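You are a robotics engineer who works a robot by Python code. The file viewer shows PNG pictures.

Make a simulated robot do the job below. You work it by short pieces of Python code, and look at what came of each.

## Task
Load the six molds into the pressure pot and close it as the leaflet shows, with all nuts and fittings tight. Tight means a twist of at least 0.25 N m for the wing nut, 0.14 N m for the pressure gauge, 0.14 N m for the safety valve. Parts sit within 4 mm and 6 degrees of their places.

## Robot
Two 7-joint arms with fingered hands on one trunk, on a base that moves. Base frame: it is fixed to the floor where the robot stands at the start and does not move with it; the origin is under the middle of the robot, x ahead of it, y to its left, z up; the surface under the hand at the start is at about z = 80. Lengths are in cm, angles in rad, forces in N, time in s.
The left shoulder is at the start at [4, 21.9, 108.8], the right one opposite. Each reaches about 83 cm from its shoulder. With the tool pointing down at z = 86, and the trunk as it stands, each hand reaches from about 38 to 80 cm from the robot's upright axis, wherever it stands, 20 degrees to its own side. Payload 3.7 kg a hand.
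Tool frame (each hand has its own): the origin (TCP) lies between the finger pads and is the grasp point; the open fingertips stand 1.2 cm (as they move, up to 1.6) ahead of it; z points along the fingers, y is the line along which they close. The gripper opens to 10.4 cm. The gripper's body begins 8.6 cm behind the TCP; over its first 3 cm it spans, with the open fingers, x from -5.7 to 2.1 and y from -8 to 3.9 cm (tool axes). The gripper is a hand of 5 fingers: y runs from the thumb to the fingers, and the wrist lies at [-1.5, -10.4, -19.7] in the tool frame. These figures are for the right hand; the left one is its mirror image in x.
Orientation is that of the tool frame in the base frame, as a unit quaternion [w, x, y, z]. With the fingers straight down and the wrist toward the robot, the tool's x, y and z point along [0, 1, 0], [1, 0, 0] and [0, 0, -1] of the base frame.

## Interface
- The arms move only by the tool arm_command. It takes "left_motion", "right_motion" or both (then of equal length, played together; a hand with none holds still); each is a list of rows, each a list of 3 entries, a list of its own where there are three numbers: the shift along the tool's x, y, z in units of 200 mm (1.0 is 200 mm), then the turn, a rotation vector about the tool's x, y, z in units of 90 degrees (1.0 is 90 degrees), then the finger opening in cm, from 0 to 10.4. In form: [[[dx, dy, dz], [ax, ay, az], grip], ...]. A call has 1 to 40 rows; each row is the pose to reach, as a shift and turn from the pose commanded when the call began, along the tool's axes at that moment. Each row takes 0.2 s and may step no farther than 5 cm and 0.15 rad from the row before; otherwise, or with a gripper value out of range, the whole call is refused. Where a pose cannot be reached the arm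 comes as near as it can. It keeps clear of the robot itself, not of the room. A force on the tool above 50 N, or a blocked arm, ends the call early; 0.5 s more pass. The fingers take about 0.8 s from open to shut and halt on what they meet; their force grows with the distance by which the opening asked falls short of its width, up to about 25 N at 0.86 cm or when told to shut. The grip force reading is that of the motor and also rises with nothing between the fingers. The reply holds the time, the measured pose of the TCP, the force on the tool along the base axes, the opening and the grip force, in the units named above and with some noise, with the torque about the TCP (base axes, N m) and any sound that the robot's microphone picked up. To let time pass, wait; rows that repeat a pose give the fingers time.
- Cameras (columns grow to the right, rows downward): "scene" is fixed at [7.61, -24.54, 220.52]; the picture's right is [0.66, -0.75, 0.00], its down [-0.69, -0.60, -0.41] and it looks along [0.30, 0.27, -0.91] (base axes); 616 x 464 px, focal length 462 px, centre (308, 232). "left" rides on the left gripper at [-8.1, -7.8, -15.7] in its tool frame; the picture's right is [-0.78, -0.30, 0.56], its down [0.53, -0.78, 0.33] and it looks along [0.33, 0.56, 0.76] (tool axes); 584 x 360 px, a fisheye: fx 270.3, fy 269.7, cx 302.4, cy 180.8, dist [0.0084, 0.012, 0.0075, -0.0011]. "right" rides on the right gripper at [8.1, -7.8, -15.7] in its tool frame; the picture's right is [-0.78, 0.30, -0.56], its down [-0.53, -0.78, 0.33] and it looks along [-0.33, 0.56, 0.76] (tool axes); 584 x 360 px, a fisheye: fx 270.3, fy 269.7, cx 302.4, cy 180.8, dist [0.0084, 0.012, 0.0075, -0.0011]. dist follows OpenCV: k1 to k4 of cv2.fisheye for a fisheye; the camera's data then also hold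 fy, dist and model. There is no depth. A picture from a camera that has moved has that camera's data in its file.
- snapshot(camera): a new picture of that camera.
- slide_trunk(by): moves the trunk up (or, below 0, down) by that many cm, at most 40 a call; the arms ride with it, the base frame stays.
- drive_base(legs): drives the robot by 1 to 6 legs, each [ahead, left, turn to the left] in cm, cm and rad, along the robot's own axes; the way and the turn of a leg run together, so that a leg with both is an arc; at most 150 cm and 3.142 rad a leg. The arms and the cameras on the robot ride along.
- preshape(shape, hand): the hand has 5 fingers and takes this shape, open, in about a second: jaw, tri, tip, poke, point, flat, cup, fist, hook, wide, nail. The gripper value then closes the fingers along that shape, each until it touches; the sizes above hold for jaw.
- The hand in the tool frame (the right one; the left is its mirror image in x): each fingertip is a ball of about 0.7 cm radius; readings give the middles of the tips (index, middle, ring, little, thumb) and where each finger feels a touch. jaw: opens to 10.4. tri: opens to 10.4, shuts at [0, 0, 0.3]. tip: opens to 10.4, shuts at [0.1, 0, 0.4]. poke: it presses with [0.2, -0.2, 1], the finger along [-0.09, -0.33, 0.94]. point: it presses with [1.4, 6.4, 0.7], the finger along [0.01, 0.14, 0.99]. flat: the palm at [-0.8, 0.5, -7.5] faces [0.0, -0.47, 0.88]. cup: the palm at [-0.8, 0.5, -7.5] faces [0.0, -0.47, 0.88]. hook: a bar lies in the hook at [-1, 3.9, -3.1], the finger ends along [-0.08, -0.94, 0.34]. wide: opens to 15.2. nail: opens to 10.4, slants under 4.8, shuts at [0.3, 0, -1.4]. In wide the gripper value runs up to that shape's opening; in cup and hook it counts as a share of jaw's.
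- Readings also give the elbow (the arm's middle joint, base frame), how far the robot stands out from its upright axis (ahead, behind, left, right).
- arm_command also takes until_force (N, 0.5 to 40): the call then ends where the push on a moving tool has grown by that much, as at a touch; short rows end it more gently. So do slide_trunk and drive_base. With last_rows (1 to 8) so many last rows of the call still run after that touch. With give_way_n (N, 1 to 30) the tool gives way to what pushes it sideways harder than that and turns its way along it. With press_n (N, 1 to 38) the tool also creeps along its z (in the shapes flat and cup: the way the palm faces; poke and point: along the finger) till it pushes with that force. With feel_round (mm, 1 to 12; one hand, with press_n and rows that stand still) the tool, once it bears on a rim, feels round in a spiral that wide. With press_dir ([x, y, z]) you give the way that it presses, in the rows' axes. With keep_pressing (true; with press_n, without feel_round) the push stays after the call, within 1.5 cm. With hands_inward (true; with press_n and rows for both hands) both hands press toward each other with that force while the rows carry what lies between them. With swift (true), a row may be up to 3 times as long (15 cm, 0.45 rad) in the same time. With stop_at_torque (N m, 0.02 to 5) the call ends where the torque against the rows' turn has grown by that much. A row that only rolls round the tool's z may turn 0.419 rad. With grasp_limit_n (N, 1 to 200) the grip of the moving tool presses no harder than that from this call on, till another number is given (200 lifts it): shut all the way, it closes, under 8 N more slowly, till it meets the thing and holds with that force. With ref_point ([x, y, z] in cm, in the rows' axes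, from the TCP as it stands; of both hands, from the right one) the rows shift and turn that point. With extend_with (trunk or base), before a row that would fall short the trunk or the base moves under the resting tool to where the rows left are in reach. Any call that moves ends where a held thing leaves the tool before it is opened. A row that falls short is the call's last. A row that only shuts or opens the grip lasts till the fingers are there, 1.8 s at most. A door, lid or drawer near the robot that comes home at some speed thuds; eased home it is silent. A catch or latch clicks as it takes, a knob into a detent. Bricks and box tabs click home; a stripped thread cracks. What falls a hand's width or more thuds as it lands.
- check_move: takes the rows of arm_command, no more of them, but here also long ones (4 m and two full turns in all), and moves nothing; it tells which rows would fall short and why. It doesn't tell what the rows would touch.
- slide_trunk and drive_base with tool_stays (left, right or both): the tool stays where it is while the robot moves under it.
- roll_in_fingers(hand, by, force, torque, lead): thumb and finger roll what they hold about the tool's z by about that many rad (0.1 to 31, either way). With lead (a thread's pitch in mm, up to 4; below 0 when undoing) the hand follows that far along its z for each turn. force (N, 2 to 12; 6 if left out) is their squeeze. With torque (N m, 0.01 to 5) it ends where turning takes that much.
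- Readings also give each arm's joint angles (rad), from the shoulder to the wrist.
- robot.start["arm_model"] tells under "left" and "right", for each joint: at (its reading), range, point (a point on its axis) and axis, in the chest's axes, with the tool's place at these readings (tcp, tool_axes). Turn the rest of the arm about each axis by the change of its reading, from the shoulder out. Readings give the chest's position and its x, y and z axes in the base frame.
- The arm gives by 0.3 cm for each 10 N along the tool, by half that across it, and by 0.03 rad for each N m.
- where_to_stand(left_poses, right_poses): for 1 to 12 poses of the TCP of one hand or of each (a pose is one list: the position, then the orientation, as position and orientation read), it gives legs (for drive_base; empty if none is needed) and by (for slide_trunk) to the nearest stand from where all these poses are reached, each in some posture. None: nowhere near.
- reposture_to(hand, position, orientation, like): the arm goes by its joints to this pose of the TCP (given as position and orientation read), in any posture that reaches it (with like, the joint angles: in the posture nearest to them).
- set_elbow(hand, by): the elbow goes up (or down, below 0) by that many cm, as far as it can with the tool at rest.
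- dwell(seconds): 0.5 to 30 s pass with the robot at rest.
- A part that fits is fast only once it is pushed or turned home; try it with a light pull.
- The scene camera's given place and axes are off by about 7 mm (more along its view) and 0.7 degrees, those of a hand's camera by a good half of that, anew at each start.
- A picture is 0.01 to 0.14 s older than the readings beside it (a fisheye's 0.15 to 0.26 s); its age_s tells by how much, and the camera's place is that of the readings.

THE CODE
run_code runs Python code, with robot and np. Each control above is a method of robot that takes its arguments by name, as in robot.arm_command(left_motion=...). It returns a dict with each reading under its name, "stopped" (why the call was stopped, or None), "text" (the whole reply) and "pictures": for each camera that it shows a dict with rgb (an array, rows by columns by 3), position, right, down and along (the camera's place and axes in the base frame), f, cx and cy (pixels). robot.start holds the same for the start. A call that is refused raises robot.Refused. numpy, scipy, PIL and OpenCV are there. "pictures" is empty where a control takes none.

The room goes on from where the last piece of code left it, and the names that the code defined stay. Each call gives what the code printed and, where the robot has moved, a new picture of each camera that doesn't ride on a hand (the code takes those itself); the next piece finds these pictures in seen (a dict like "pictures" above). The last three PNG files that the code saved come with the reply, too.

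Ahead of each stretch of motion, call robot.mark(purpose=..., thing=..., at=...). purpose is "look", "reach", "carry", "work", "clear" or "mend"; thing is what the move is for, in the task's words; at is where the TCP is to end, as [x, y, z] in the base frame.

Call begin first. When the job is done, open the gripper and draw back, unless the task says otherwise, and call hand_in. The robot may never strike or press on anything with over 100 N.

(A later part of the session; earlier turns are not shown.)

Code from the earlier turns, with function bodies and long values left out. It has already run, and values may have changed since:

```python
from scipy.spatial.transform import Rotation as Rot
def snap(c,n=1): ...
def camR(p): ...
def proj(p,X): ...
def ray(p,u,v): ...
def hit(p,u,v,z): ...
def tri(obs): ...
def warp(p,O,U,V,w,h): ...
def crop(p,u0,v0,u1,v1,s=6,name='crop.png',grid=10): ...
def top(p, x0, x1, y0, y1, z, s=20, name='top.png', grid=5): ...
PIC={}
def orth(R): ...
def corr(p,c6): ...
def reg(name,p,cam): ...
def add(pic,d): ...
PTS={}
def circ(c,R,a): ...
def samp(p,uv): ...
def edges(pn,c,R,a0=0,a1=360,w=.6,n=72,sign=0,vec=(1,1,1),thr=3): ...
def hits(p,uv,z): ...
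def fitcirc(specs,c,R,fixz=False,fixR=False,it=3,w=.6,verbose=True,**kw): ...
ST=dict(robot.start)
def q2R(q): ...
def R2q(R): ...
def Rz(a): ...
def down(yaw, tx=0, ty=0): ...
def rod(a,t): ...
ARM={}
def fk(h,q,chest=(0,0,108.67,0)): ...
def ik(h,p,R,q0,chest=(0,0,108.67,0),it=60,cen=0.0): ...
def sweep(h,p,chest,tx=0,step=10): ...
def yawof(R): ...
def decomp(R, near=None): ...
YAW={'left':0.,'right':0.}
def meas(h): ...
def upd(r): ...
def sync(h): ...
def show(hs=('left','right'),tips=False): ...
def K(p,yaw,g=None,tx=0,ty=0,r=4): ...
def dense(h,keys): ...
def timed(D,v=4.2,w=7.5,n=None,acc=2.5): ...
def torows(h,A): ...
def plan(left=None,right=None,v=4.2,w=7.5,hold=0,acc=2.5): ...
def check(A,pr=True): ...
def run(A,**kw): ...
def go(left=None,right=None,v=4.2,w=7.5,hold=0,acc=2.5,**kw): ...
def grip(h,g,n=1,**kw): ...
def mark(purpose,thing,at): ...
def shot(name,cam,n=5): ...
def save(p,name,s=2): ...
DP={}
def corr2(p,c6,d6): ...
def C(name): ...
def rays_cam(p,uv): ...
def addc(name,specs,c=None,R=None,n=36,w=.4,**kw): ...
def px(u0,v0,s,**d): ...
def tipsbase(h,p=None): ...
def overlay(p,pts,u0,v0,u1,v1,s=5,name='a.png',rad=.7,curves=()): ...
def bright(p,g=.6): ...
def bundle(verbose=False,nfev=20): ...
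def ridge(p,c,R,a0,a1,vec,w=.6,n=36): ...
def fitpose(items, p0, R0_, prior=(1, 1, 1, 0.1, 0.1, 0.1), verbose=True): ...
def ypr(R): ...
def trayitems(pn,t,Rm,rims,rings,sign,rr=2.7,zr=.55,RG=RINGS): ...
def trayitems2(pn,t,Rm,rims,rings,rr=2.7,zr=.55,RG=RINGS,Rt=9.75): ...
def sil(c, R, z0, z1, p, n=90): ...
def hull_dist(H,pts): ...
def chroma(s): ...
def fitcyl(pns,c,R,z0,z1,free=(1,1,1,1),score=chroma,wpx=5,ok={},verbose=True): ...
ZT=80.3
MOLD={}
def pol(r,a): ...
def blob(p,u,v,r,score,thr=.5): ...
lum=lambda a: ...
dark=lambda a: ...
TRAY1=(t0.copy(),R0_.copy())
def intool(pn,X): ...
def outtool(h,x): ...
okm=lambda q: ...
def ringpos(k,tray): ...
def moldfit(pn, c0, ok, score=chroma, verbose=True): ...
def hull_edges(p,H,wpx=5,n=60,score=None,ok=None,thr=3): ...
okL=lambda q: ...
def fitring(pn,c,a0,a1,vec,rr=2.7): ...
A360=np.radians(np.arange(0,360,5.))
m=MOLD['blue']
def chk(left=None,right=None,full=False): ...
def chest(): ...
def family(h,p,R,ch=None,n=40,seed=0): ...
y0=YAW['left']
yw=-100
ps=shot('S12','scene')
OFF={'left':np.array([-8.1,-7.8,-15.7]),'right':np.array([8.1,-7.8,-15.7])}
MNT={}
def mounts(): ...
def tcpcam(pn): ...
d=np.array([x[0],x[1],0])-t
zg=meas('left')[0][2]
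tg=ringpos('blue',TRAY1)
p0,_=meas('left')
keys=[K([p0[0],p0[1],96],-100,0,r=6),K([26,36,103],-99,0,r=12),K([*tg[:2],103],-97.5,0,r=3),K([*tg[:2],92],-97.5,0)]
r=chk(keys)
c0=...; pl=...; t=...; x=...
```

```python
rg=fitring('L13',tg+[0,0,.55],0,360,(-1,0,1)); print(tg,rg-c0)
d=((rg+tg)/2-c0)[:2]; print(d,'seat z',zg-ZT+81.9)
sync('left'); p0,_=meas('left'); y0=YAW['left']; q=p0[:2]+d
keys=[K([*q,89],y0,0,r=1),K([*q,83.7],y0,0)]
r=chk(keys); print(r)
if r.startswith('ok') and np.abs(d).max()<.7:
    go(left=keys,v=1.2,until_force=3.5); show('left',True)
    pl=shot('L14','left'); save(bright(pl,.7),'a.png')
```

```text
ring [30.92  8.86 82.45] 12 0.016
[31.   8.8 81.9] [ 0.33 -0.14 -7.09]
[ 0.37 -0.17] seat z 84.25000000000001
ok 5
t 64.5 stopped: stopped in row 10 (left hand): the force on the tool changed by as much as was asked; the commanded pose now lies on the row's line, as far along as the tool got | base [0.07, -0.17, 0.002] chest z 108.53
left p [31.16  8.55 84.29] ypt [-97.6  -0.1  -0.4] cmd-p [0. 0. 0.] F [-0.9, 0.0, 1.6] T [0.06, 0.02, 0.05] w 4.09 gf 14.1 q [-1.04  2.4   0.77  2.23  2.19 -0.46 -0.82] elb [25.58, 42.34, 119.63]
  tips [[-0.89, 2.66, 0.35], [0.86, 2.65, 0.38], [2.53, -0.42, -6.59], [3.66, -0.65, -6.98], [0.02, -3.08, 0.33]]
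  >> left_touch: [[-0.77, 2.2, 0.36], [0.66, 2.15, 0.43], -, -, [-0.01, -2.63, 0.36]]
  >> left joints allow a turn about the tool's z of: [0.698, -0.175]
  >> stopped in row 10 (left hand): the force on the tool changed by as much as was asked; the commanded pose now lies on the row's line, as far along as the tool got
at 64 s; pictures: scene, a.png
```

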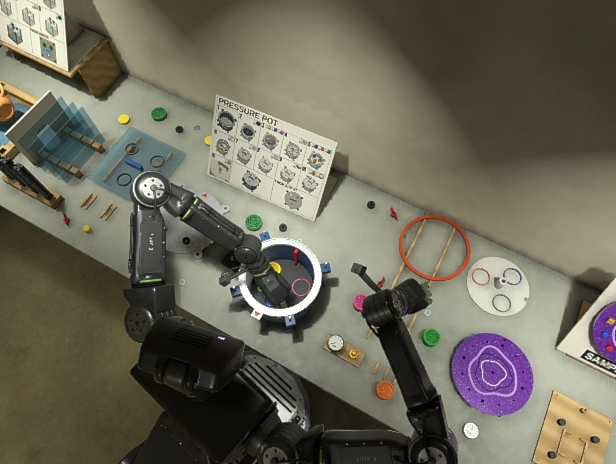

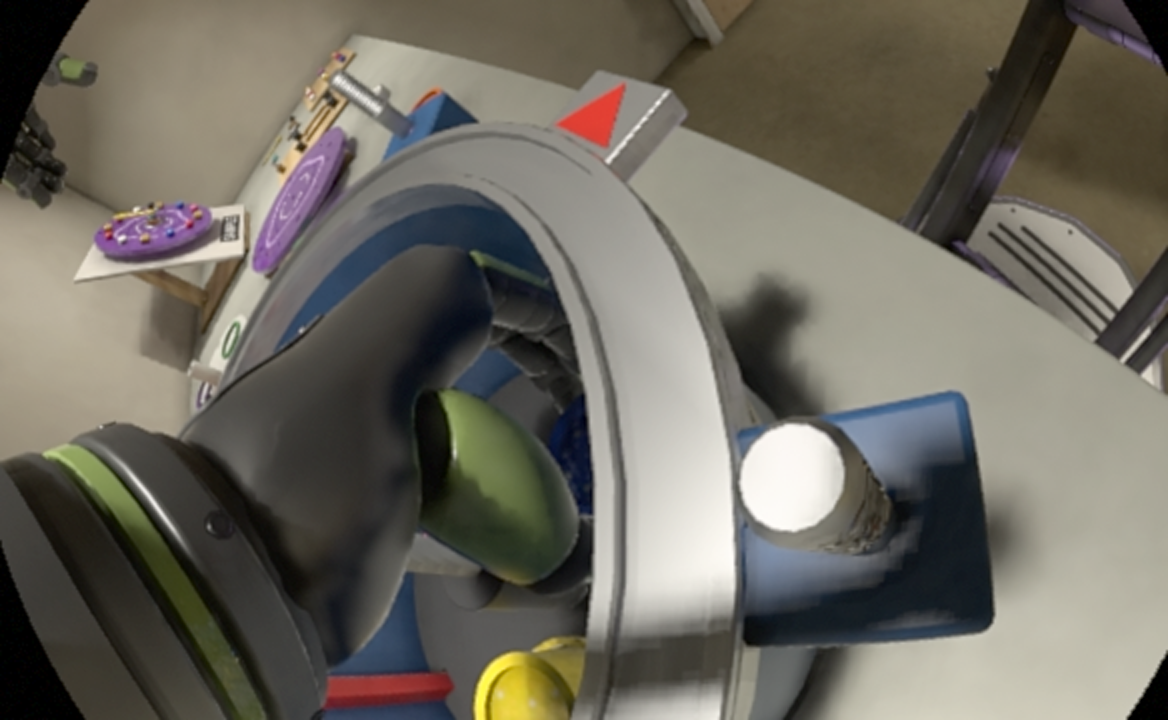

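```python
sync('left'); sync('right'); p0,_=meas('left'); y0=YAW['left']; m=MOLD['pink']; tg=ringpos('pink',TRAY1)
kl=[K([p0[0],p0[1],104],y0,5.7,r=4),K([28,32,106],-95,5.7,r=10),K([24,50,106],-80,5.7)]
for yw in(-30,-45):
    kr=[K([m[0],m[1],100],yw,7,r=5),K([m[0],m[1],82.7],yw,6.6,r=0),K([m[0],m[1],103],yw,6.6),K([*tg[:2],103],-117.5,6.6),K([*tg[:2],84.3],-117.5,6.6)]
    print(yw,chk(kl,kr))
kr=[K([m[0],m[1],100],-30,7,r=5),K([m[0],m[1],90.5],-30,6.6)]
r=chk(kl,kr); print(r)
if r.startswith('ok'):
    mark('clear','blue mold',[24,50,106])
    grip('left',5.7)
    upd(robot.preshape(shape='tri',hand='right'))
    mark('reach','pink mold',[m[0],m[1],82.7])
    go(left=kl,right=kr); show(tips=True)
    pr=shot('R15','right'); save(bright(pr,.8),'a.png'); ps=shot('S15','scene'); crop(ps,225,220,335,330,10,'b.png')
    x=fitcyl(['R15'],m,2.4,ZT,83.55,free=(1,1,0,0),score=None); print(tcpcam('R15')[0])
```

```text
-30 left rows 23-30/30 from [ 24.  48. 106. -82.] to [ 24.  50. 106. -80.] (row 23: joint 1, 6 at its end (1 is at the shoulder); short by 2.8 cm and 0.035 rad; another p | right rows 24-25/30 from [  41.    5.  103. -113.] to [  41.    6.  100. -117.] (row 24: the arm would meet the robot's body; short by 1.4 cm and 0.105 rad; another posture of
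-45 left rows 23-29/29 from [ 24.  48. 106. -82.] to [ 24.  50. 106. -80.] (row 23: joint 1, 6 at its end (1 is at the shoulder); short by 2.8 cm and 0.035 rad; another p | right rows 23-24/29 from [  41.    5.  103. -113.] to [  41.    6.  100. -117.] (row 23: the arm would meet the robot's body; short by 1.2 cm and 0.087 rad; another posture of
ok 17
t 72.5 stopped: None | base [0.07, -0.17, 0.002] chest z 108.41
left p [ 24.11  50.18 105.97] ypt [-80.2  -0.2   0.1] cmd-p [-0.11 -0.18  0.03] F [-0.3, -0.1, 0.2] T [0.02, 0.02, 0.02] w 5.73 gf 0.1 q [ 0.82  1.97 -0.58  1.54  2.51 -1.84 -1.47] elb [-2.96, 51.49, 117.58]
  tips [[-0.82, 3.65, 0.45], [0.81, 3.61, 0.41], [2.5, -0.68, -5.66], [3.6, -0.82, -6.15], [0.01, -3.53, 0.31]]
right p [ 48.89 -11.45  90.44] ypt [-30.2   0.    0. ] cmd-p [0.17 0.   0.06] F [0.1, -0.8, -0.3] T [0.01, -0.01, -0.02] w 6.7 gf 0.0 q [ 1.79  0.52 -1.78  1.94 -2.03  1.65 -1.2 ] elb [31.63, -36.12, 114.34]
  tips [[0.83, 4.04, 0.45], [-0.89, 4.11, 0.37], [-2.43, -0.72, -5.61], [-3.66, -0.82, -6.23], [-0.05, -4.09, 0.27]]
  >> left joints allow a turn about the tool's z of: [1.396, -4.712]
  >> right joints allow a turn about the tool's z of: [4.887, -1.396]
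cyl [ 49.   -11.43   2.4   83.55] [(60, 0.34, 0.42)]
[ 49.03 -11.43  90.38]
at 72 s; pictures: scene, a.png, b.png
```

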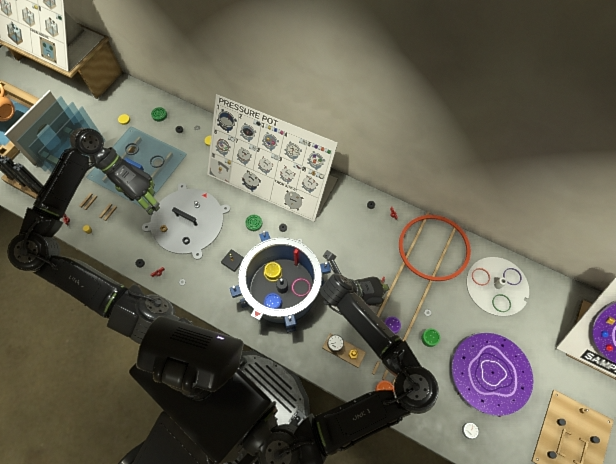

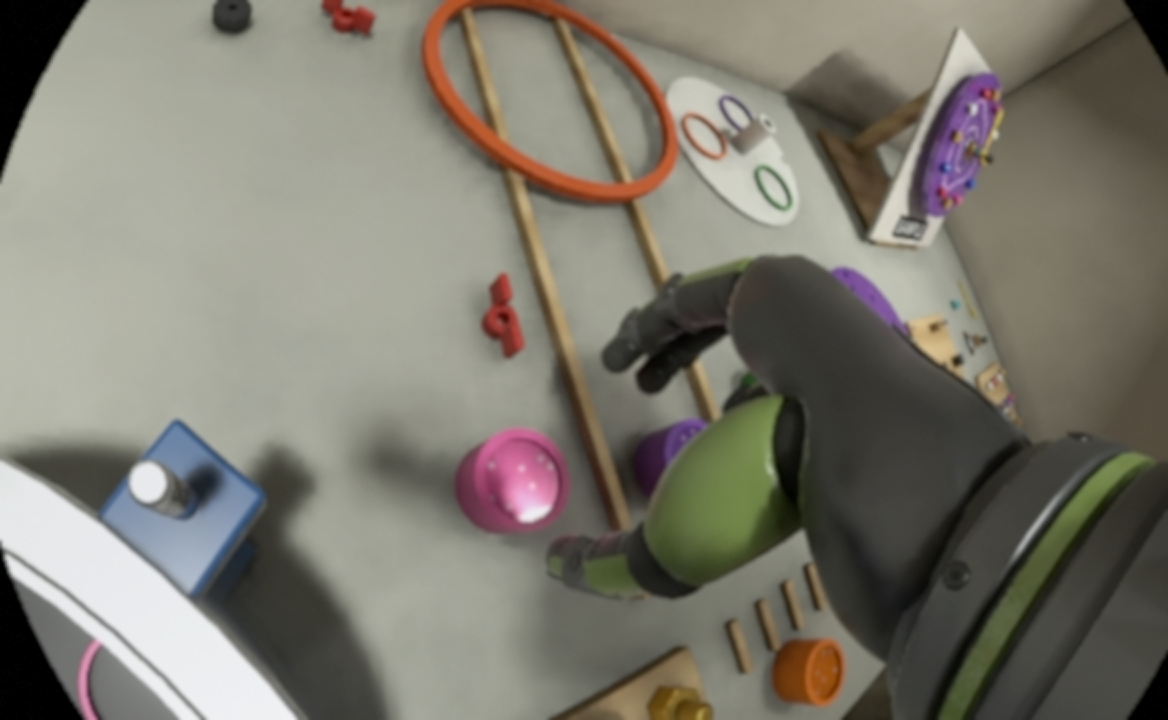

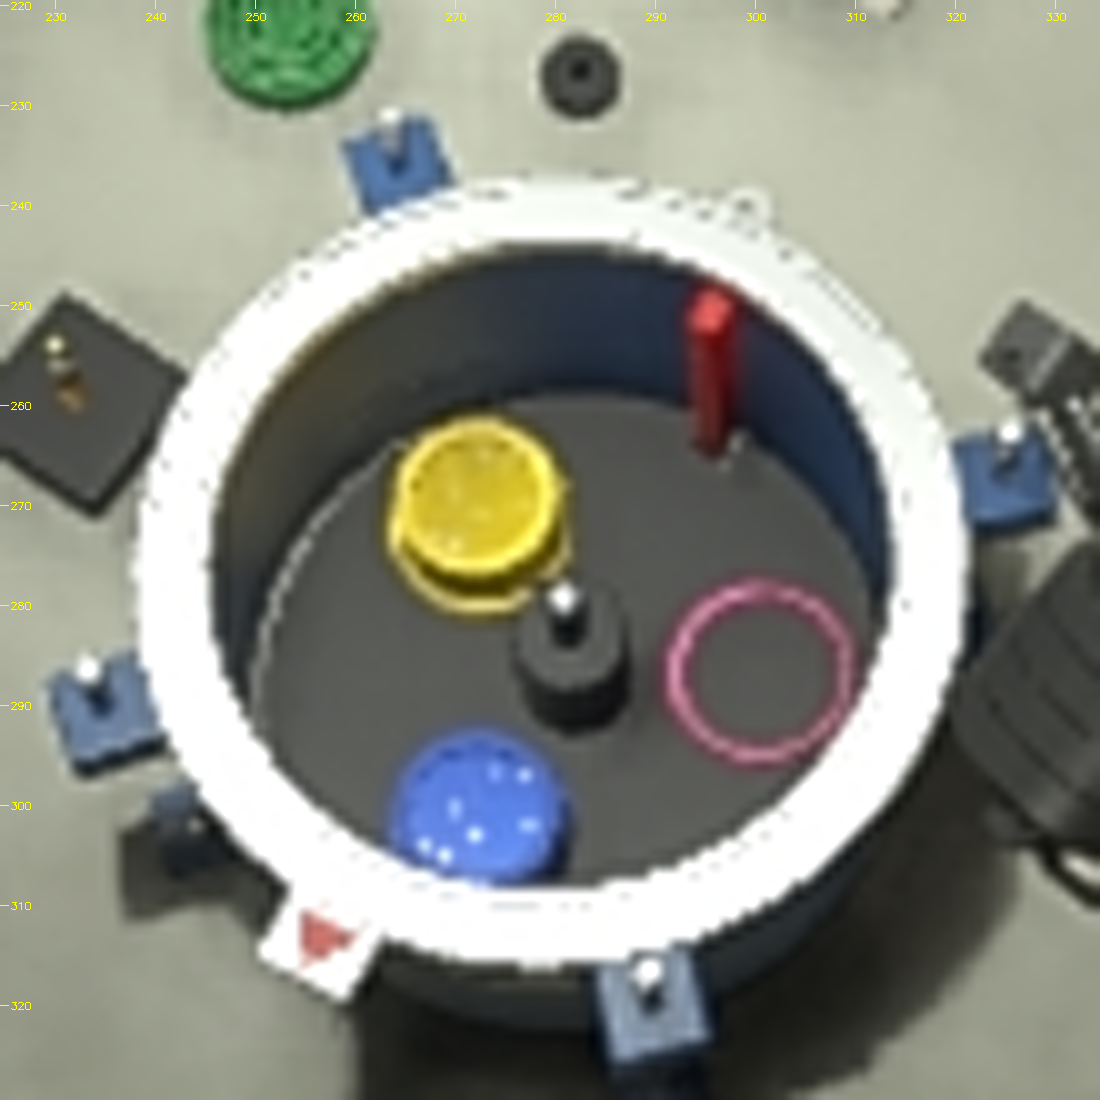

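```python
t,R=tcpcam('R15'); d=np.array([x[0],x[1],0])-t
sync('right'); p0,_=meas('right')
go(right=[K([p0[0]+d[0],p0[1]+d[1],82.7],-17,6.4)],v=3); show('right')
grip('right',0,grasp_limit_n=14); show('right',True)
zg=meas('right')[0][2]; sync('right'); p0,_=meas('right')
for zc in(101.5,103):
  for yw in(-100,-108,-117.5):
    keys=[K([p0[0],p0[1],zc],-25,0,r=4),K([*tg[:2],zc],yw+15,0,r=3),K([*tg[:2],92],yw,0,r=0),K([*tg[:2],84],yw,0)]
    print(zc,yw,chk(right=keys))
```

```text
t 74.1 stopped: None | base [0.07, -0.17, 0.002] chest z 108.41
right p [ 49.03 -11.65  82.81] ypt [-16.8  -0.2   0. ] cmd-p [-0.17  0.2  -0.11] F [1.0, 0.3, -0.7] T [0.02, -0.05, -0.04] w 6.43 gf 0.1 q [ 1.66  0.57 -1.88  1.98 -2.26  1.42 -1.31] elb [31.61, -37.5, 110.54]
  >> right joints allow a turn about the tool's z of: [4.887, -1.222]
t 75.8 stopped: None | base [0.07, -0.17, 0.002] chest z 108.41
right p [ 49.02 -11.66  82.8 ] ypt [-16.8  -0.1   0.1] cmd-p [-0.16  0.21 -0.1 ] F [-0.2, -0.3, 0.3] T [-0.01, -0.04, 0.0] w 4.25 gf 13.9 q [ 1.66  0.57 -1.88  1.98 -2.26  1.42 -1.31] elb [31.29, -37.67, 110.45]
  tips [[0.86, 2.86, 0.42], [-0.83, 2.68, 0.33], [-2.55, -0.7, -6.19], [-3.66, -0.83, -6.7], [0.0, -3.0, 0.32]]
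  >> left_mean force: [0.09, -0.06, -0.06]
  >> right_mean force: [0.31, 0.18, 0.19]
  >> right_touch: [[0.73, 2.36, 0.34], [-0.74, 2.3, 0.41], -, -, [0.06, -2.53, 0.29]]
  >> right joints allow a turn about the tool's z of: [4.887, -1.222]
101.5 -100 ok 19
101.5 -108 ok 20
101.5 -117.5 ok 22
103 -100 ok 20
103 -108 ok 21
103 -117.5 right rows 16-16/22 from [  41.    5.  103. -101.] to [  41.    5.  103. -101.] (row 16: the arm would meet the robot's body; short by 0.3 cm and 0.017 rad; another posture of
at 76 s; pictures: scene
```

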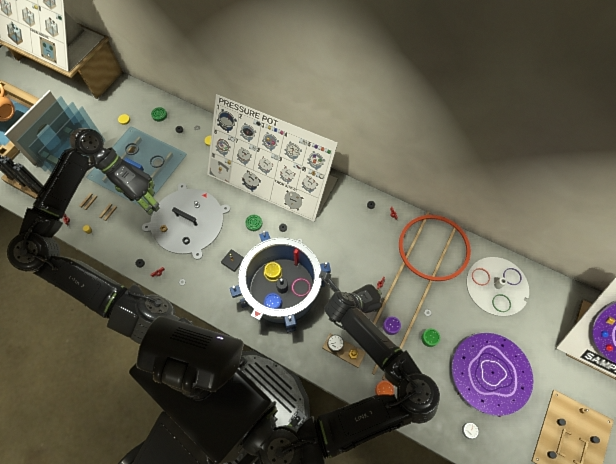

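```python
keys=[K([p0[0],p0[1],101.7],-25,0,r=3),K([*tg[:2],101.7],-101,0,r=3),K([*tg[:2],92],-116,0)]
r=chk(right=keys); print(r)
okR=lambda q:okL([604.8-q[0],q[1]+1])
if r.startswith('ok'):
    mark('carry','pink mold',[*tg[:2],84.4]); go(right=keys,v=3.8); show('right')
    pr=shot('R16','right'); save(bright(pr,.7),'a.png'); mounts()
    t,R=tcpcam('R16'); c0=t+R@np.array([0,0,zg-ZT]); x=moldfit('R16',c0,okR,None); c0[:2]=x[:2]; print('in tool',(c0-t)@R)
    overlay(bright(pr,.6),[],210,180,340,290,10,'b.png',curves=[circ(c0,2.4,A360),circ(c0+[0,0,3.25],2.4,A360),circ(tg+[0,0,.55],2.7,A360)])
    rg=fitring('R16',tg+[0,0,.55],0,360,(1,-1,0)); print(tg,rg-c0)
```

```text
ok 20
t 80.3 stopped: None | base [0.07, -0.17, 0.002] chest z 108.38
right p [40.57  5.9  92.14] ypt [-116.     0.1   -0. ] cmd-p [ 0.01 -0.13 -0.14] F [-0.3, 0.1, -1.5] T [0.02, 0.0, 0.03] w 4.24 gf 13.6 q [ 1.89 -0.29 -1.92  1.05 -1.    2.    0.12] elb [32.66, -10.99, 117.31]
  >> right_touch: [[0.82, 2.38, 0.42], [-0.65, 2.31, 0.35], -, -, [0.08, -2.46, 0.27]]
  >> right joints allow a turn about the tool's z of: [3.316, -3.316]
cyl [40.85  6.07  2.4  92.82] [(35, 0.33, 0.33)]
in tool [ 0.12 -0.14  2.5 ]
ring [40.75  5.91 82.45] 12 0.017
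[40.58  5.77 81.9 ] [-0.11 -0.16 -7.12]
at 80 s; pictures: scene, a.png, b.png
```

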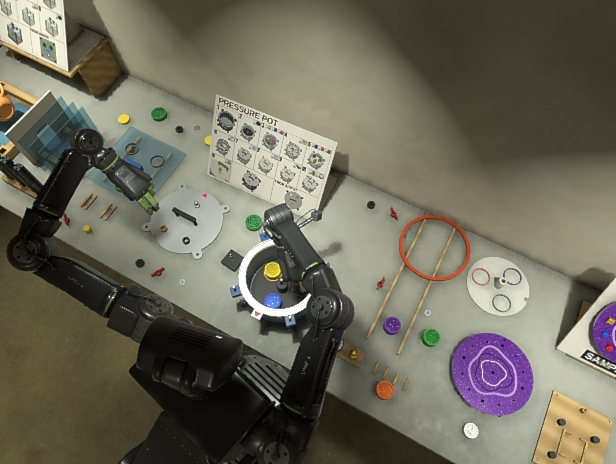

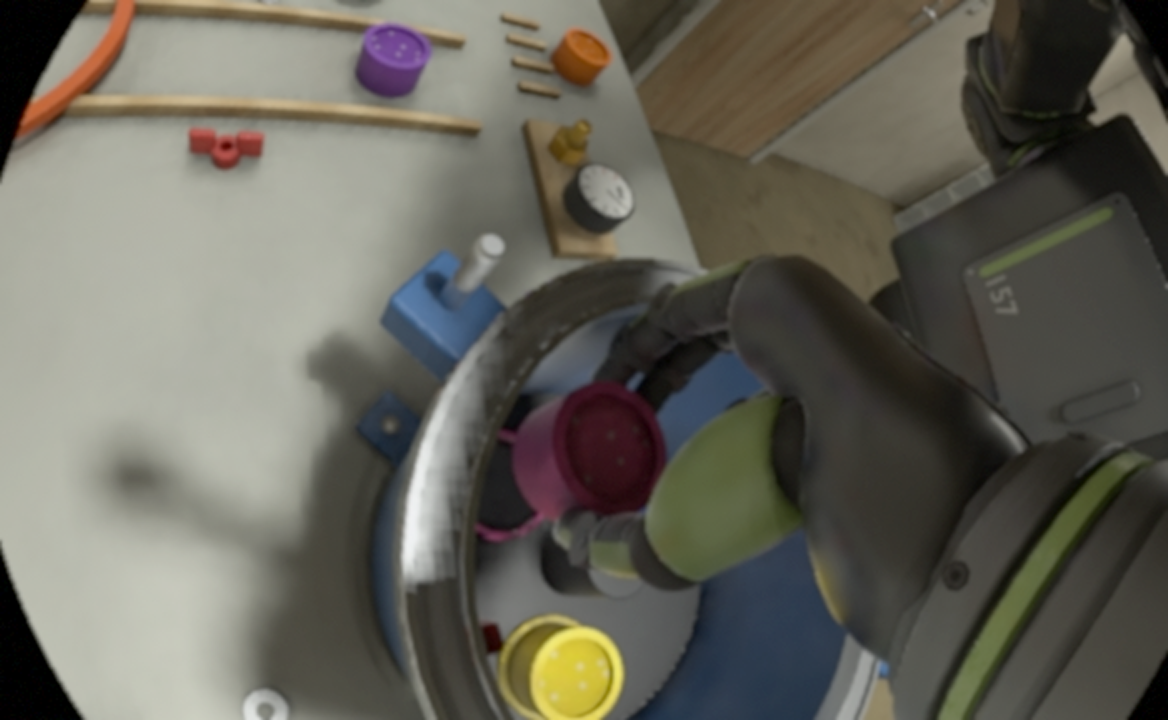

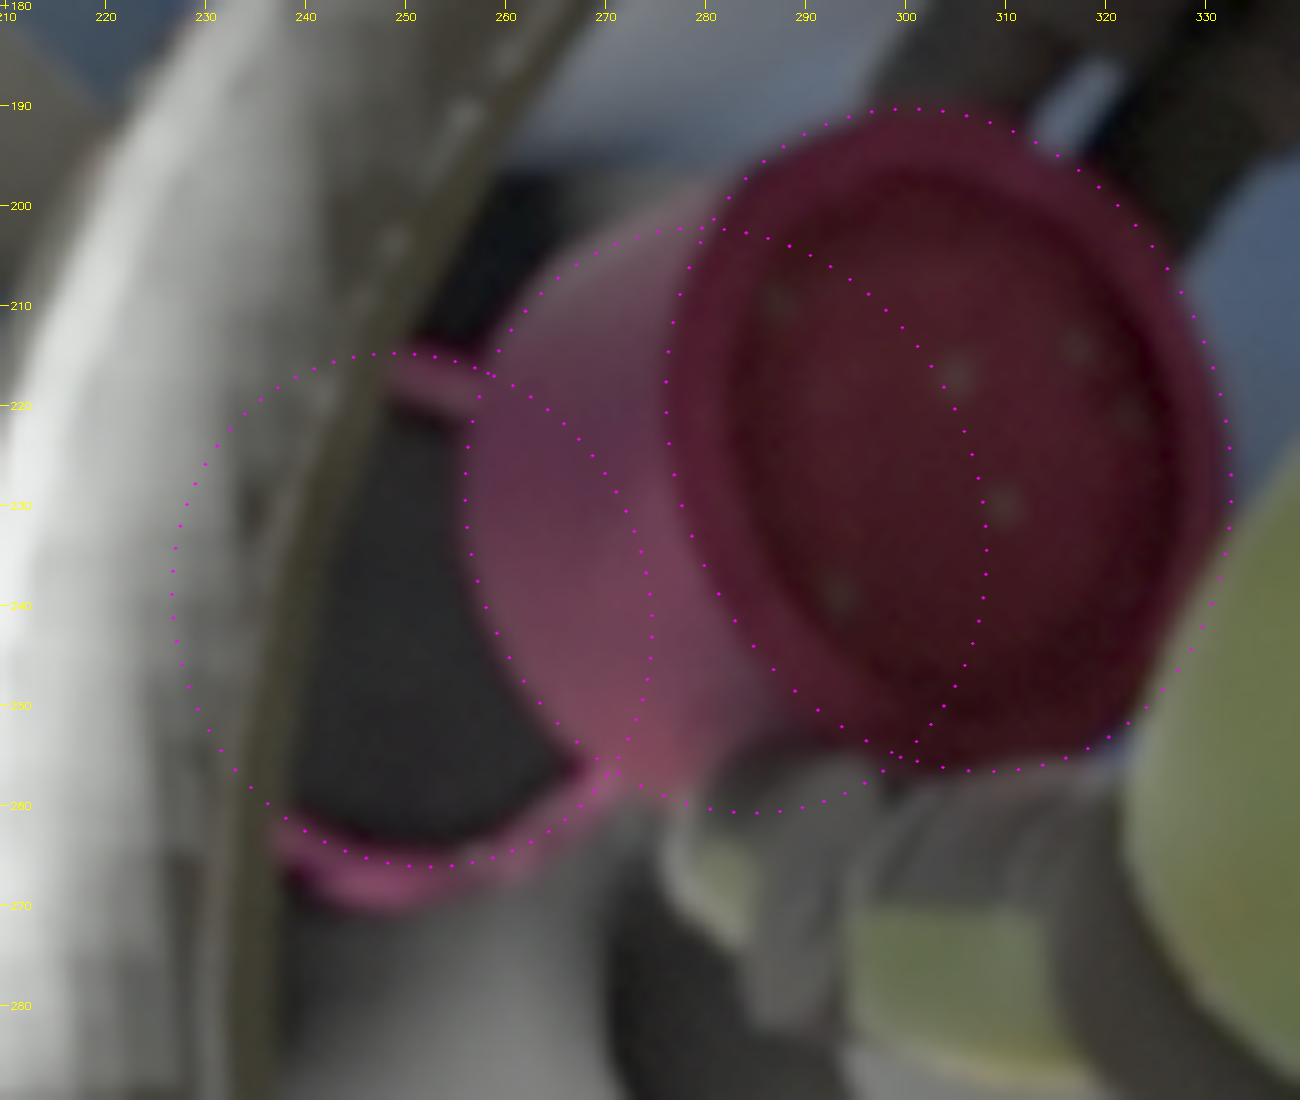

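```python
sync('right'); p0,_=meas('right'); y0=YAW['right']; q=p0[:2]+[-.15,-.17]
keys=[K([*q,89],y0,0,r=1),K([*q,83.8],y0,0)]
r=chk(right=keys); print(r,'seat z',zg-ZT+81.9)
if r.startswith('ok'):
    go(right=keys,v=1.2,until_force=3.5); show('right',True)
    pr=shot('R17','right'); save(bright(pr,.7),'a.png')
```

```text
ok 5 seat z 84.4
t 84.4 stopped: stopped in row 10 (right hand): the force on the tool changed by as much as was asked; the commanded pose now lies on the row's line, as far along as the tool got | base [0.07, -0.17, 0.002] chest z 108.67
right p [40.54  5.67 84.54] ypt [-116.    -0.    -0.1] cmd-p [0. 0. 0.] F [-0.1, -0.1, 1.5] T [-0.02, 0.01, 0.0] w 4.23 gf 13.6 q [ 1.61 -0.26 -1.81  1.05 -1.29  2.01  0.2 ] elb [34.11, -11.9, 109.83]
  tips [[0.86, 2.86, 0.42], [-0.83, 2.68, 0.33], [-2.48, -0.46, -6.54], [-3.69, -0.54, -7.01], [0.0, -3.0, 0.32]]
  >> right_touch: [[0.75, 2.36, 0.46], [-0.68, 2.25, 0.47], -, -, [0.1, -2.57, 0.27]]
  >> right joints allow a turn about the tool's z of: [2.793, -3.142]
  >> stopped in row 10 (right hand): the force on the tool changed by as much as was asked; the commanded pose now lies on the row's line, as far along as the tool got
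at 84 s; pictures: scene, a.png
```

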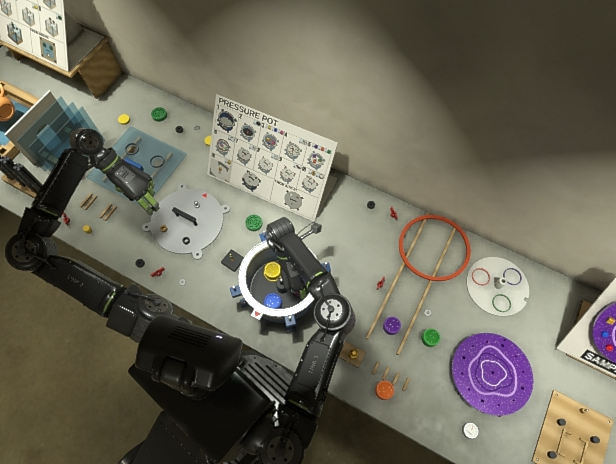

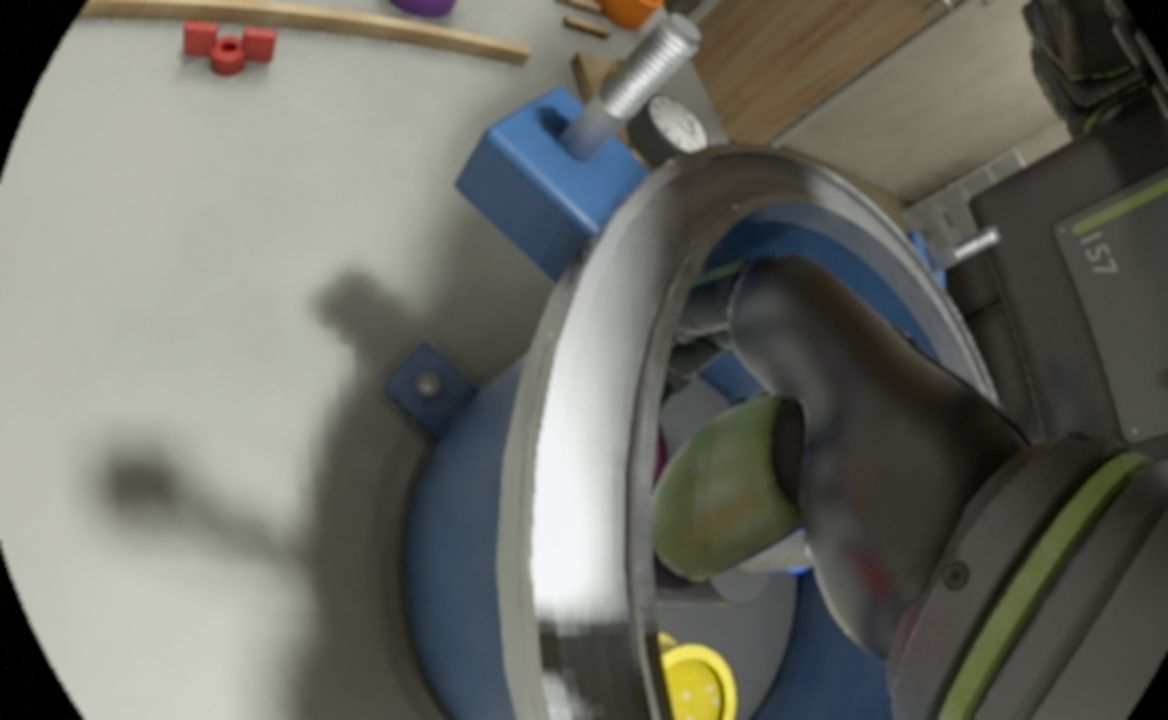

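```python
print('chest corner',tri([(C('R16'),446.5,121),(C('R17'),486,101)]))
print('chest corner L',tri([(C('L4'),333,31),(C('L5'),317,14)]),tri([(C('L4'),202,114),(C('L5'),184,106),(C('L7'),134,81)]))
print('waist hub L side',tri([(C('L9'),153,84),(C('L8'),202,112),(C('L12'),241,3)]))
print('knee',tri([(C('L9'),297,57),(C('L8'),312,74),(C('L12'),402,8)]))
print('box corners',hit(C('L8'),339,104,0),hit(C('L8'),425,42,0),hit(C('L12'),465,48,0),hit(C('L12'),583,75,0))
print('base rim',[hit(C('L12'),u,v,25).round(0) for u,v in[(413,105),(400,80),(375,168),(405,145)]])
for pn,uv in(('L8',(380,170)),('L8',(560,75)),('L12',(560,311)),('L13',(400,114)),('L13',(190,27))):
    X=hit(C(pn),*uv,ZT); print('edge',X,'u,v',X[0]*.9763+X[1]*.2164,-X[0]*.2164+X[1]*.9763)
crop(C('R15'),320,25,420,125,10,'a.png'); crop(C('R1'),275,85,365,175,10,'b.png'); crop(C('S15'),460,250,540,325,12,'c.png');
```

```text
chest corner (array([ 11.81, -11.5 ,  93.96]), [array([0.2, 0.3]), array([-0.2, -0.3])])
chest corner L (array([10.7 , 14.36, 93.71]), [array([-0.3,  0.2]), array([ 0.3, -0.2])]) (array([  9.53, -12.99,  92.83]), [array([-1.2,  0.5]), array([0.8, 0.8]), array([ 0.5, -1.4])])
waist hub L side (array([ 1.21, 13.81, 90.53]), [array([3.7, 0.8]), array([1. , 1.5]), array([-2. , -2.4])])
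knee (array([-31.27,  14.11,  60.69]), [array([0.5, 0.1]), array([0.7, 0.9]), array([-0.3, -1.5])])
box corners [-72.45  -4.6    0.  ] [-94.1  51.3   0. ] [-71.5  -4.7   0. ] [-94.87  49.46   0.  ]
base rim [array([-20.,  16.,  25.]), array([-25.,   3.,  25.]), array([ 6., 24., 25.]), array([-7., 26., 25.])]
edge [11.11 32.78 80.3 ] u,v 17.938472208612108 29.602010139092954
edge [ 6.05 55.73 80.3 ] u,v 17.970700290680995 53.10229414067455
edge [ 0.98 78.83 80.3 ] u,v 18.017802042754635 76.7489215879626
edge [18.15 -1.36 80.3 ] u,v 17.430708754591183 -5.251661138252575
edge [  43.29 -112.06   80.3 ] u,v 18.012864526236044 -118.76790612579175
at 84 s; pictures: a.png, b.png, c.png
```

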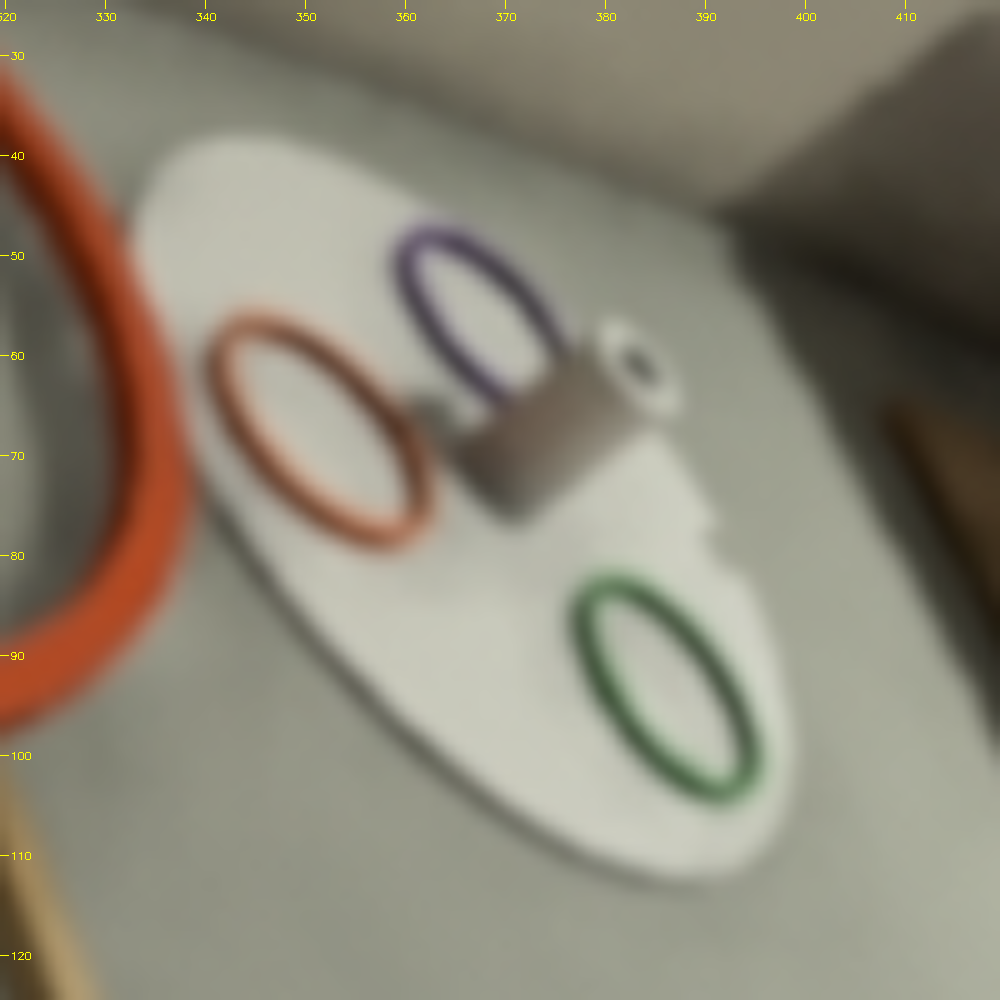

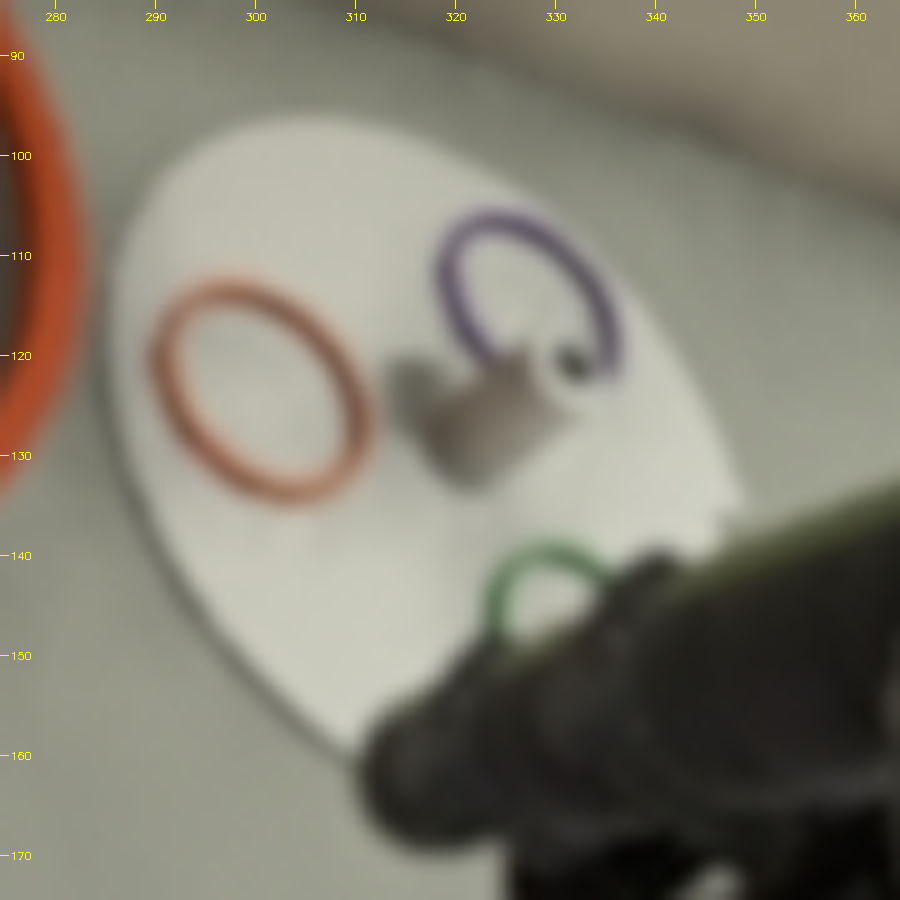

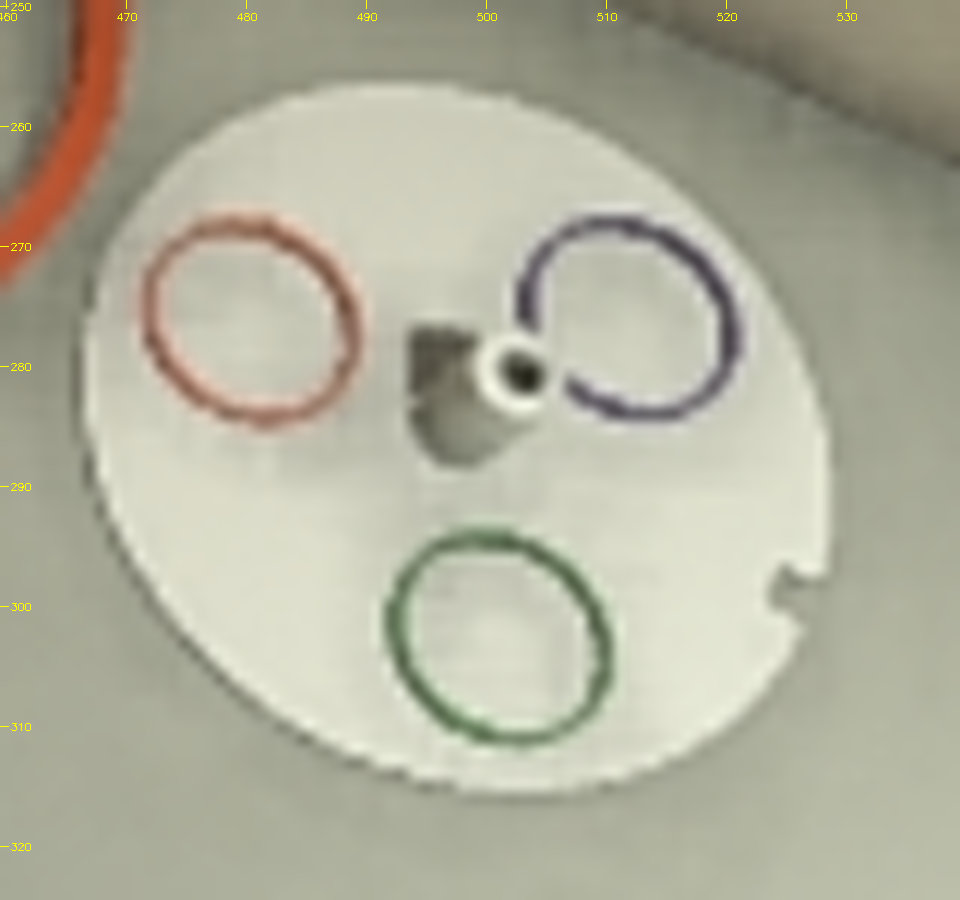

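```python
add('R15',dict(hub=(383.1,60.7),sFR=blob(C('R15'),73.5,240,14,lum,.6),wnB=(250,160.8)))
add('R1',dict(hub=(331.5,120.6))); add('S15',dict(hub=(502.9,280.5)))
add('R16',dict(sFR=blob(C('R16'),244.5,122,8,lum,.7),wnB=(112.5,72.3),gauge=(302,95.3),wash1=(132,355)))
add('R17',dict(wnB=(113.5,23.3)))
print({(k,pn):proj(C(pn),PTS[k]) for pn in('R15','R16','R17') for k in('sFR','wnB','gauge','wash1') })
bundle(['hub','sFR','wnB','gauge','wash1','wtray','rimO'])
def uv2xy(u,v): a=np.radians(12.5); return np.array([u*np.cos(a)-v*np.sin(a),u*np.sin(a)+v*np.cos(a)])
def sweep2(h,p,ch,q0,y0,step=10,span=200):
    p=np.array(p,float); q,e,a=ik(h,p,down(y0),q0,ch,it=100,cen=.1); out=[]
    for sg in(1,-1):
        qq=q
        for k in range(0,span//step):
            y=y0+sg*k*step; qq,e,a=ik(h,p,down(y),qq,ch,it=25,cen=.1)
            if e<.15 and a<.01: out.append(y)
            elif k>6: break
    out=sorted(set(out)); runs=[]
    for y in out:
        if runs and y-runs[-1][1]==step: runs[-1][1]=y
        else: runs.append([y,y])
    return runs
qn=[1.79,.52,-1.78,1.94,-2.03,1.65,-1.2]
for u,v,hd in[(5,-15,12.5),(5,-22,12.5),(5,-12,22)]:
    ch=(*uv2xy(u,v),108.6,hd); print(u,v,hd)
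    for k,p,y in[('wtray',(82.3,-40.3,83),-10),('wtrayHi',(82.3,-40.3,92),-10),('pot',(36.5,10.1,88.6),60),('potHi',(36.5,10.1,102),60),('rPurple',(38.4,15.6,88.6),20),('rGreen',(40.6,5.8,88.6),0),('rOrange',(31,8.8,88.6),100),('purple',(49.7,-23,82.7),0),('green',(54.4,-33.7,82.7),0),('orange',(33.3,-32.3,82.7),-120),('gask',(68.6,-18,82),0),('wnA',(81,-.4,82),30)]:
        print('   ',k,sweep2('right',p,ch,qn,y))
```

```text
{('sFR', 'R15'): array([ 73.22, 239.09]), ('wnB', 'R15'): array([250.92, 158.92]), ('gauge', 'R15'): array([307.49, 386.87]), ('wash1', 'R15'): array([-31.46, 193.97]), ('sFR', 'R16'): array([246.67, 120.67]), ('wnB', 'R16'): array([114.52,  72.28]), ('gauge', 'R16'): array([302.8 ,  95.21]), ('wash1', 'R16'): array([132.58, 352.44]), ('sFR', 'R17'): array([343.03,  13.69]), ('wnB', 'R17'): array([115.54,  22.95]), ('gauge', 'R17'): array([338.22,  61.85]), ('wash1', 'R17'): array([131.77, 384.18])}
wash1 [52.56 17.1  80.35] sd [0.04 0.04 0.1 ] {'L0': [-0.1, -0.2], 'R0': [-0.2, 0.6], 'L1': [-0.1, -0.8], 'R1': [-0.2, 0.1], 'L2': [-0.2, 0.3], 'L10': [0.1, -0.2], 'R16': [-0.1, -0.4]}
sFR [47.17  1.98 97.04] sd [0.03 0.03 0.08] {'L0': [0.0, -0.0], 'R0': [-0.1, 0.2], 'R1': [0.2, -0.2], 'S3': [0.1, 0.1], 'R15': [-0.1, 0.1], 'R16': [-0.1, -0.1]}
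wnB [ 58.18 -11.96  81.39] sd [0.05 0.06 0.11] {'S0': [-0.1, -0.1], 'L0': [0.1, 0.3], 'R0': [0.3, -0.6], 'L1': [-0.0, -0.1], 'R1': [0.0, 0.6], 'R15': [0.3, -0.9], 'R16': [0.3, 0.5], 'R17': [0.2, 0.0]}
gauge [ 34.15 -13.4   84.74] sd [0.06 0.06 0.13] {'S0': [-0.0, -0.0], 'R0': [0.1, -0.2], 'R1': [0.0, 0.1], 'R16': [0.0, 0.1]}
hub [ 82.34 -40.14  85.47] sd [0.18 0.15 0.18] {'R1': [0.3, -0.1], 'R15': [-0.1, 0.3], 'S15': [-0.1, -0.4]}
rimO [36.58 10.11 93.9  11.94] sd [0.03 0.03 0.09 0.03] {'S0': (0.2, 0.22), 'L0': (-0.02, 0.26), 'R0': (0.4, 0.4), 'R1': (-0.15, 0.19), 'S1': (0.24, 0.27), 'L4': (-0.39, 0.39)}
wtray [ 82.39 -40.28  80.83   9.71] sd [0.19 0.14 0.22 0.1 ] {'S0': (0.03, 0.09), 'R1': (0.0, 0.08)}
its 4 [('L1', [0.5, -2.6]), ('L1', [1.2, -1.0]), ('L1', [-0.3, -2.9]), ('R1', [0.3, 1.5]), ('R1', [0.4, 0.7]), ('R1', [0.1, 1.4]), ('R1', [1.4, -2.2]), ('R1', [0.2, 0.4])]
scene [0.05 0.27 0.82] [0.88 0.55 0.12]
left [-0.17  0.31  0.16] [-0.04  0.28 -0.15]
right [-0.08  0.23 -0.5 ] [-0.19 -0.21  0.07]
{'L0': ([-0.03, 0.02, -0.01], [0.02, -0.01, 0.03]), 'R0': ([-0.04, 0.04, 0.02], [0.12, 0.08, 0.14]), 'L1': ([0.1, -0.03, -0.07], [-0.11, -0.07, -0.08]), 'R1': ([-0.02, 0.0, 0.01], [0.07, 0.1, 0.05]), 'L2': ([-0.05, 0.02, 0.02], [0.11, 0.12, 0.07]), 'L3': ([0.04, 0.01, -0.03], [0.02, -0.13, -0.0]), 'L4': ([0.05, -0.04, 0.1], [-0.08, 0.08, -0.0]), 'L8': ([-0.05, 0.04, -0.01], [0.11, 0.12, 0.1]), 'L9': ([0.08, -0.02, 0.02], [-0.04, -0.12, 0.0]), 'L10': ([-0.03, -0.01, -0.01], [-0.07, -0.02, 0.02]), 'R15': ([0.01, 0.02, 0.04], [-0.01, -0.12, 0.01]), 'R16': ([-0.0, -0.06, -0.06], [-0.02, 0.08, -0.06]), 'R17': ([-0.03, -0.01, -0.0], [-0.0, 0.05, -0.06])}
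5 -15 12.5
    wtray [[-70, 10]]
    wtrayHi [[-70, 10]]
    pot [[0, 100]]
    potHi [[-10, 100]]
    rPurple [[20, 90]]
    rGreen [[-40, 90]]
    rOrange [[20, 110]]
    purple [[-190, 60]]
    green [[-190, 40]]
    orange [[-250, -110]]
    gask [[-110, 40]]
    wnA []
5 -22 12.5
    wtray [[-70, 20]]
    wtrayHi [[-70, 10]]
    pot [[40, 100]]
    potHi [[30, 90]]
    rPurple [[60, 90]]
    rGreen [[10, 90]]
    rOrange [[50, 100]]
    purple [[-190, 70]]
    green [[-190, 50]]
    orange [[-230, -90]]
    gask [[-100, 50]]
    wnA []
5 -12 22
    wtray [[-80, 10]]
    wtrayHi [[-80, 0]]
    pot [[-130, 100]]
    potHi [[-70, 100]]
    rPurple [[-20, 100]]
    rGreen [[-190, 100]]
    rOrange [[-40, 110]]
    purple [[-190, -30], [40, 60]]
    green [[-190, 40]]
    orange [[-250, -150]]
    gask [[-140, 40]]
    wnA [[-20, 30]]
at 84 s; pictures: none, as the robot has not moved
```

```python
def PO(p,y,tx=0,ty=0): return [*map(float,p),*R2q(down(y,tx,ty))]
base=[PO((82.3,-40.2,83.8),-20),PO((82.3,-40.2,92),-20),PO((36.55,10.1,89.5),70),PO((36.55,10.1,104),70)]
more=[PO((49.7,-23,82.7),-80),PO((38.4,15.6,88.8),2.5),PO((54.4,-33.7,82.7),-70),PO((40.6,5.8,88.8),-117),PO((33.3,-32.3,82.7),-180),PO((31,8.8,88.8),115),PO((68.6,-18,82),0),PO((25.6,10,95),0)]
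for ps in(base,base+more[:4],base+more[:6],base+more):
    r=robot.where_to_stand(right_poses=ps); print(r['text'])
```

```text
legs: [[15.0, -15.0, 0.0], [0.0, 0.0, 0.262]]
by: 0.0
legs: [[15.0, -7.5, 0.0], [0.0, 0.0, 0.262]]
by: 10.0
legs: [[15.0, -7.5, 0.0], [0.0, 0.0, 0.262]]
by: 10.0
legs: [[7.5, -7.5, 0.0], [0.0, 0.0, 0.524]]
by: 0.0
at 84 s; pictures: scene
```

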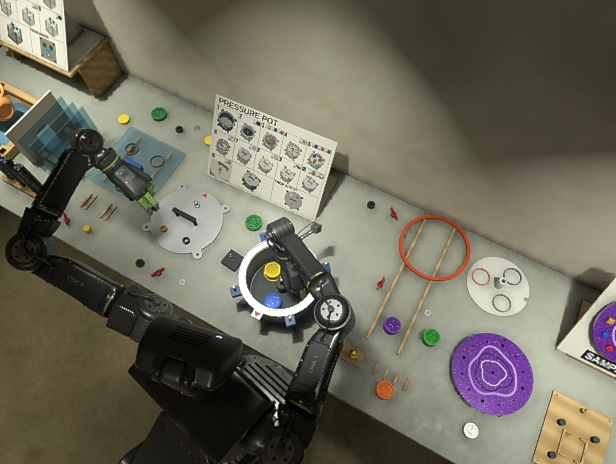

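```python
sync('right'); p0,_=meas('right'); y0=YAW['right']
keys=[K([p0[0],p0[1],101],y0+10,5.7,r=3),K([47,-18,102],-60,5.5,r=12),K([50,-50,98],-44,4.5)]
keys[0]=K([p0[0],p0[1],93],y0,5.7,r=2); keys.insert(1,K([p0[0],p0[1],101.5],y0+12,5.7,r=3))
r=chk(right=keys); print(r)
if r.startswith('ok'):
    mark('clear','pink mold',[p0[0],p0[1],101.5])
    grip('right',5.7)
    mark('reach','upper tray',[82.3,-40.2,84])
    go(right=keys); show('right')
    ps=shot('S18','scene'); crop(ps,225,220,335,330,10,'b.png')
    upd(robot.drive_base(legs=[[9.3,-8.2,np.radians(24)]]))
    YAW['left']+=24; YAW['right']+=24; sync('left'); sync('right'); show()
    pr=shot('R18','right'); save(bright(pr,.8),'a.png')
```

```text
ok 21
t 91.0 stopped: None | base [0.07, -0.17, 0.002] chest z 108.54
right p [ 49.81 -49.87  97.9 ] ypt [-44.5  -0.4  -0. ] cmd-p [ 0.19 -0.13  0.1 ] F [0.5, 0.7, -0.1] T [0.0, 0.03, 0.0] w 4.51 gf 0.0 q [ 2.29  1.26 -2.17  1.66 -1.95  1.37 -1.98] elb [13.34, -51.79, 115.19]
  >> right joints allow a turn about the tool's z of: [1.92, -0.698]
t 93.1 stopped: None | base [10.72, -5.92, 0.428] chest z 108.51
left p [ 11.87  49.39 105.88] ypt [-55.9  -0.2   0.2] cmd-p [0. 0. 0.] F [-0.1, -0.3, 0.3] T [0.02, 0.0, -0.02] w 5.73 gf 0.0 q [ 0.8   1.98 -0.59  1.54  2.52 -1.82 -1.49] elb [-13.42, 39.61, 117.89]
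right p [ 76.61 -30.98  98.  ] ypt [-20.   -0.3  -0.1] cmd-p [0. 0. 0.] F [0.1, -0.3, 0.1] T [0.01, 0.01, 0.02] w 4.51 gf 0.0 q [ 2.3   1.26 -2.17  1.66 -1.95  1.37 -1.98] elb [43.91, -47.78, 115.07]
at 93 s; pictures: scene, b.png, a.png
```

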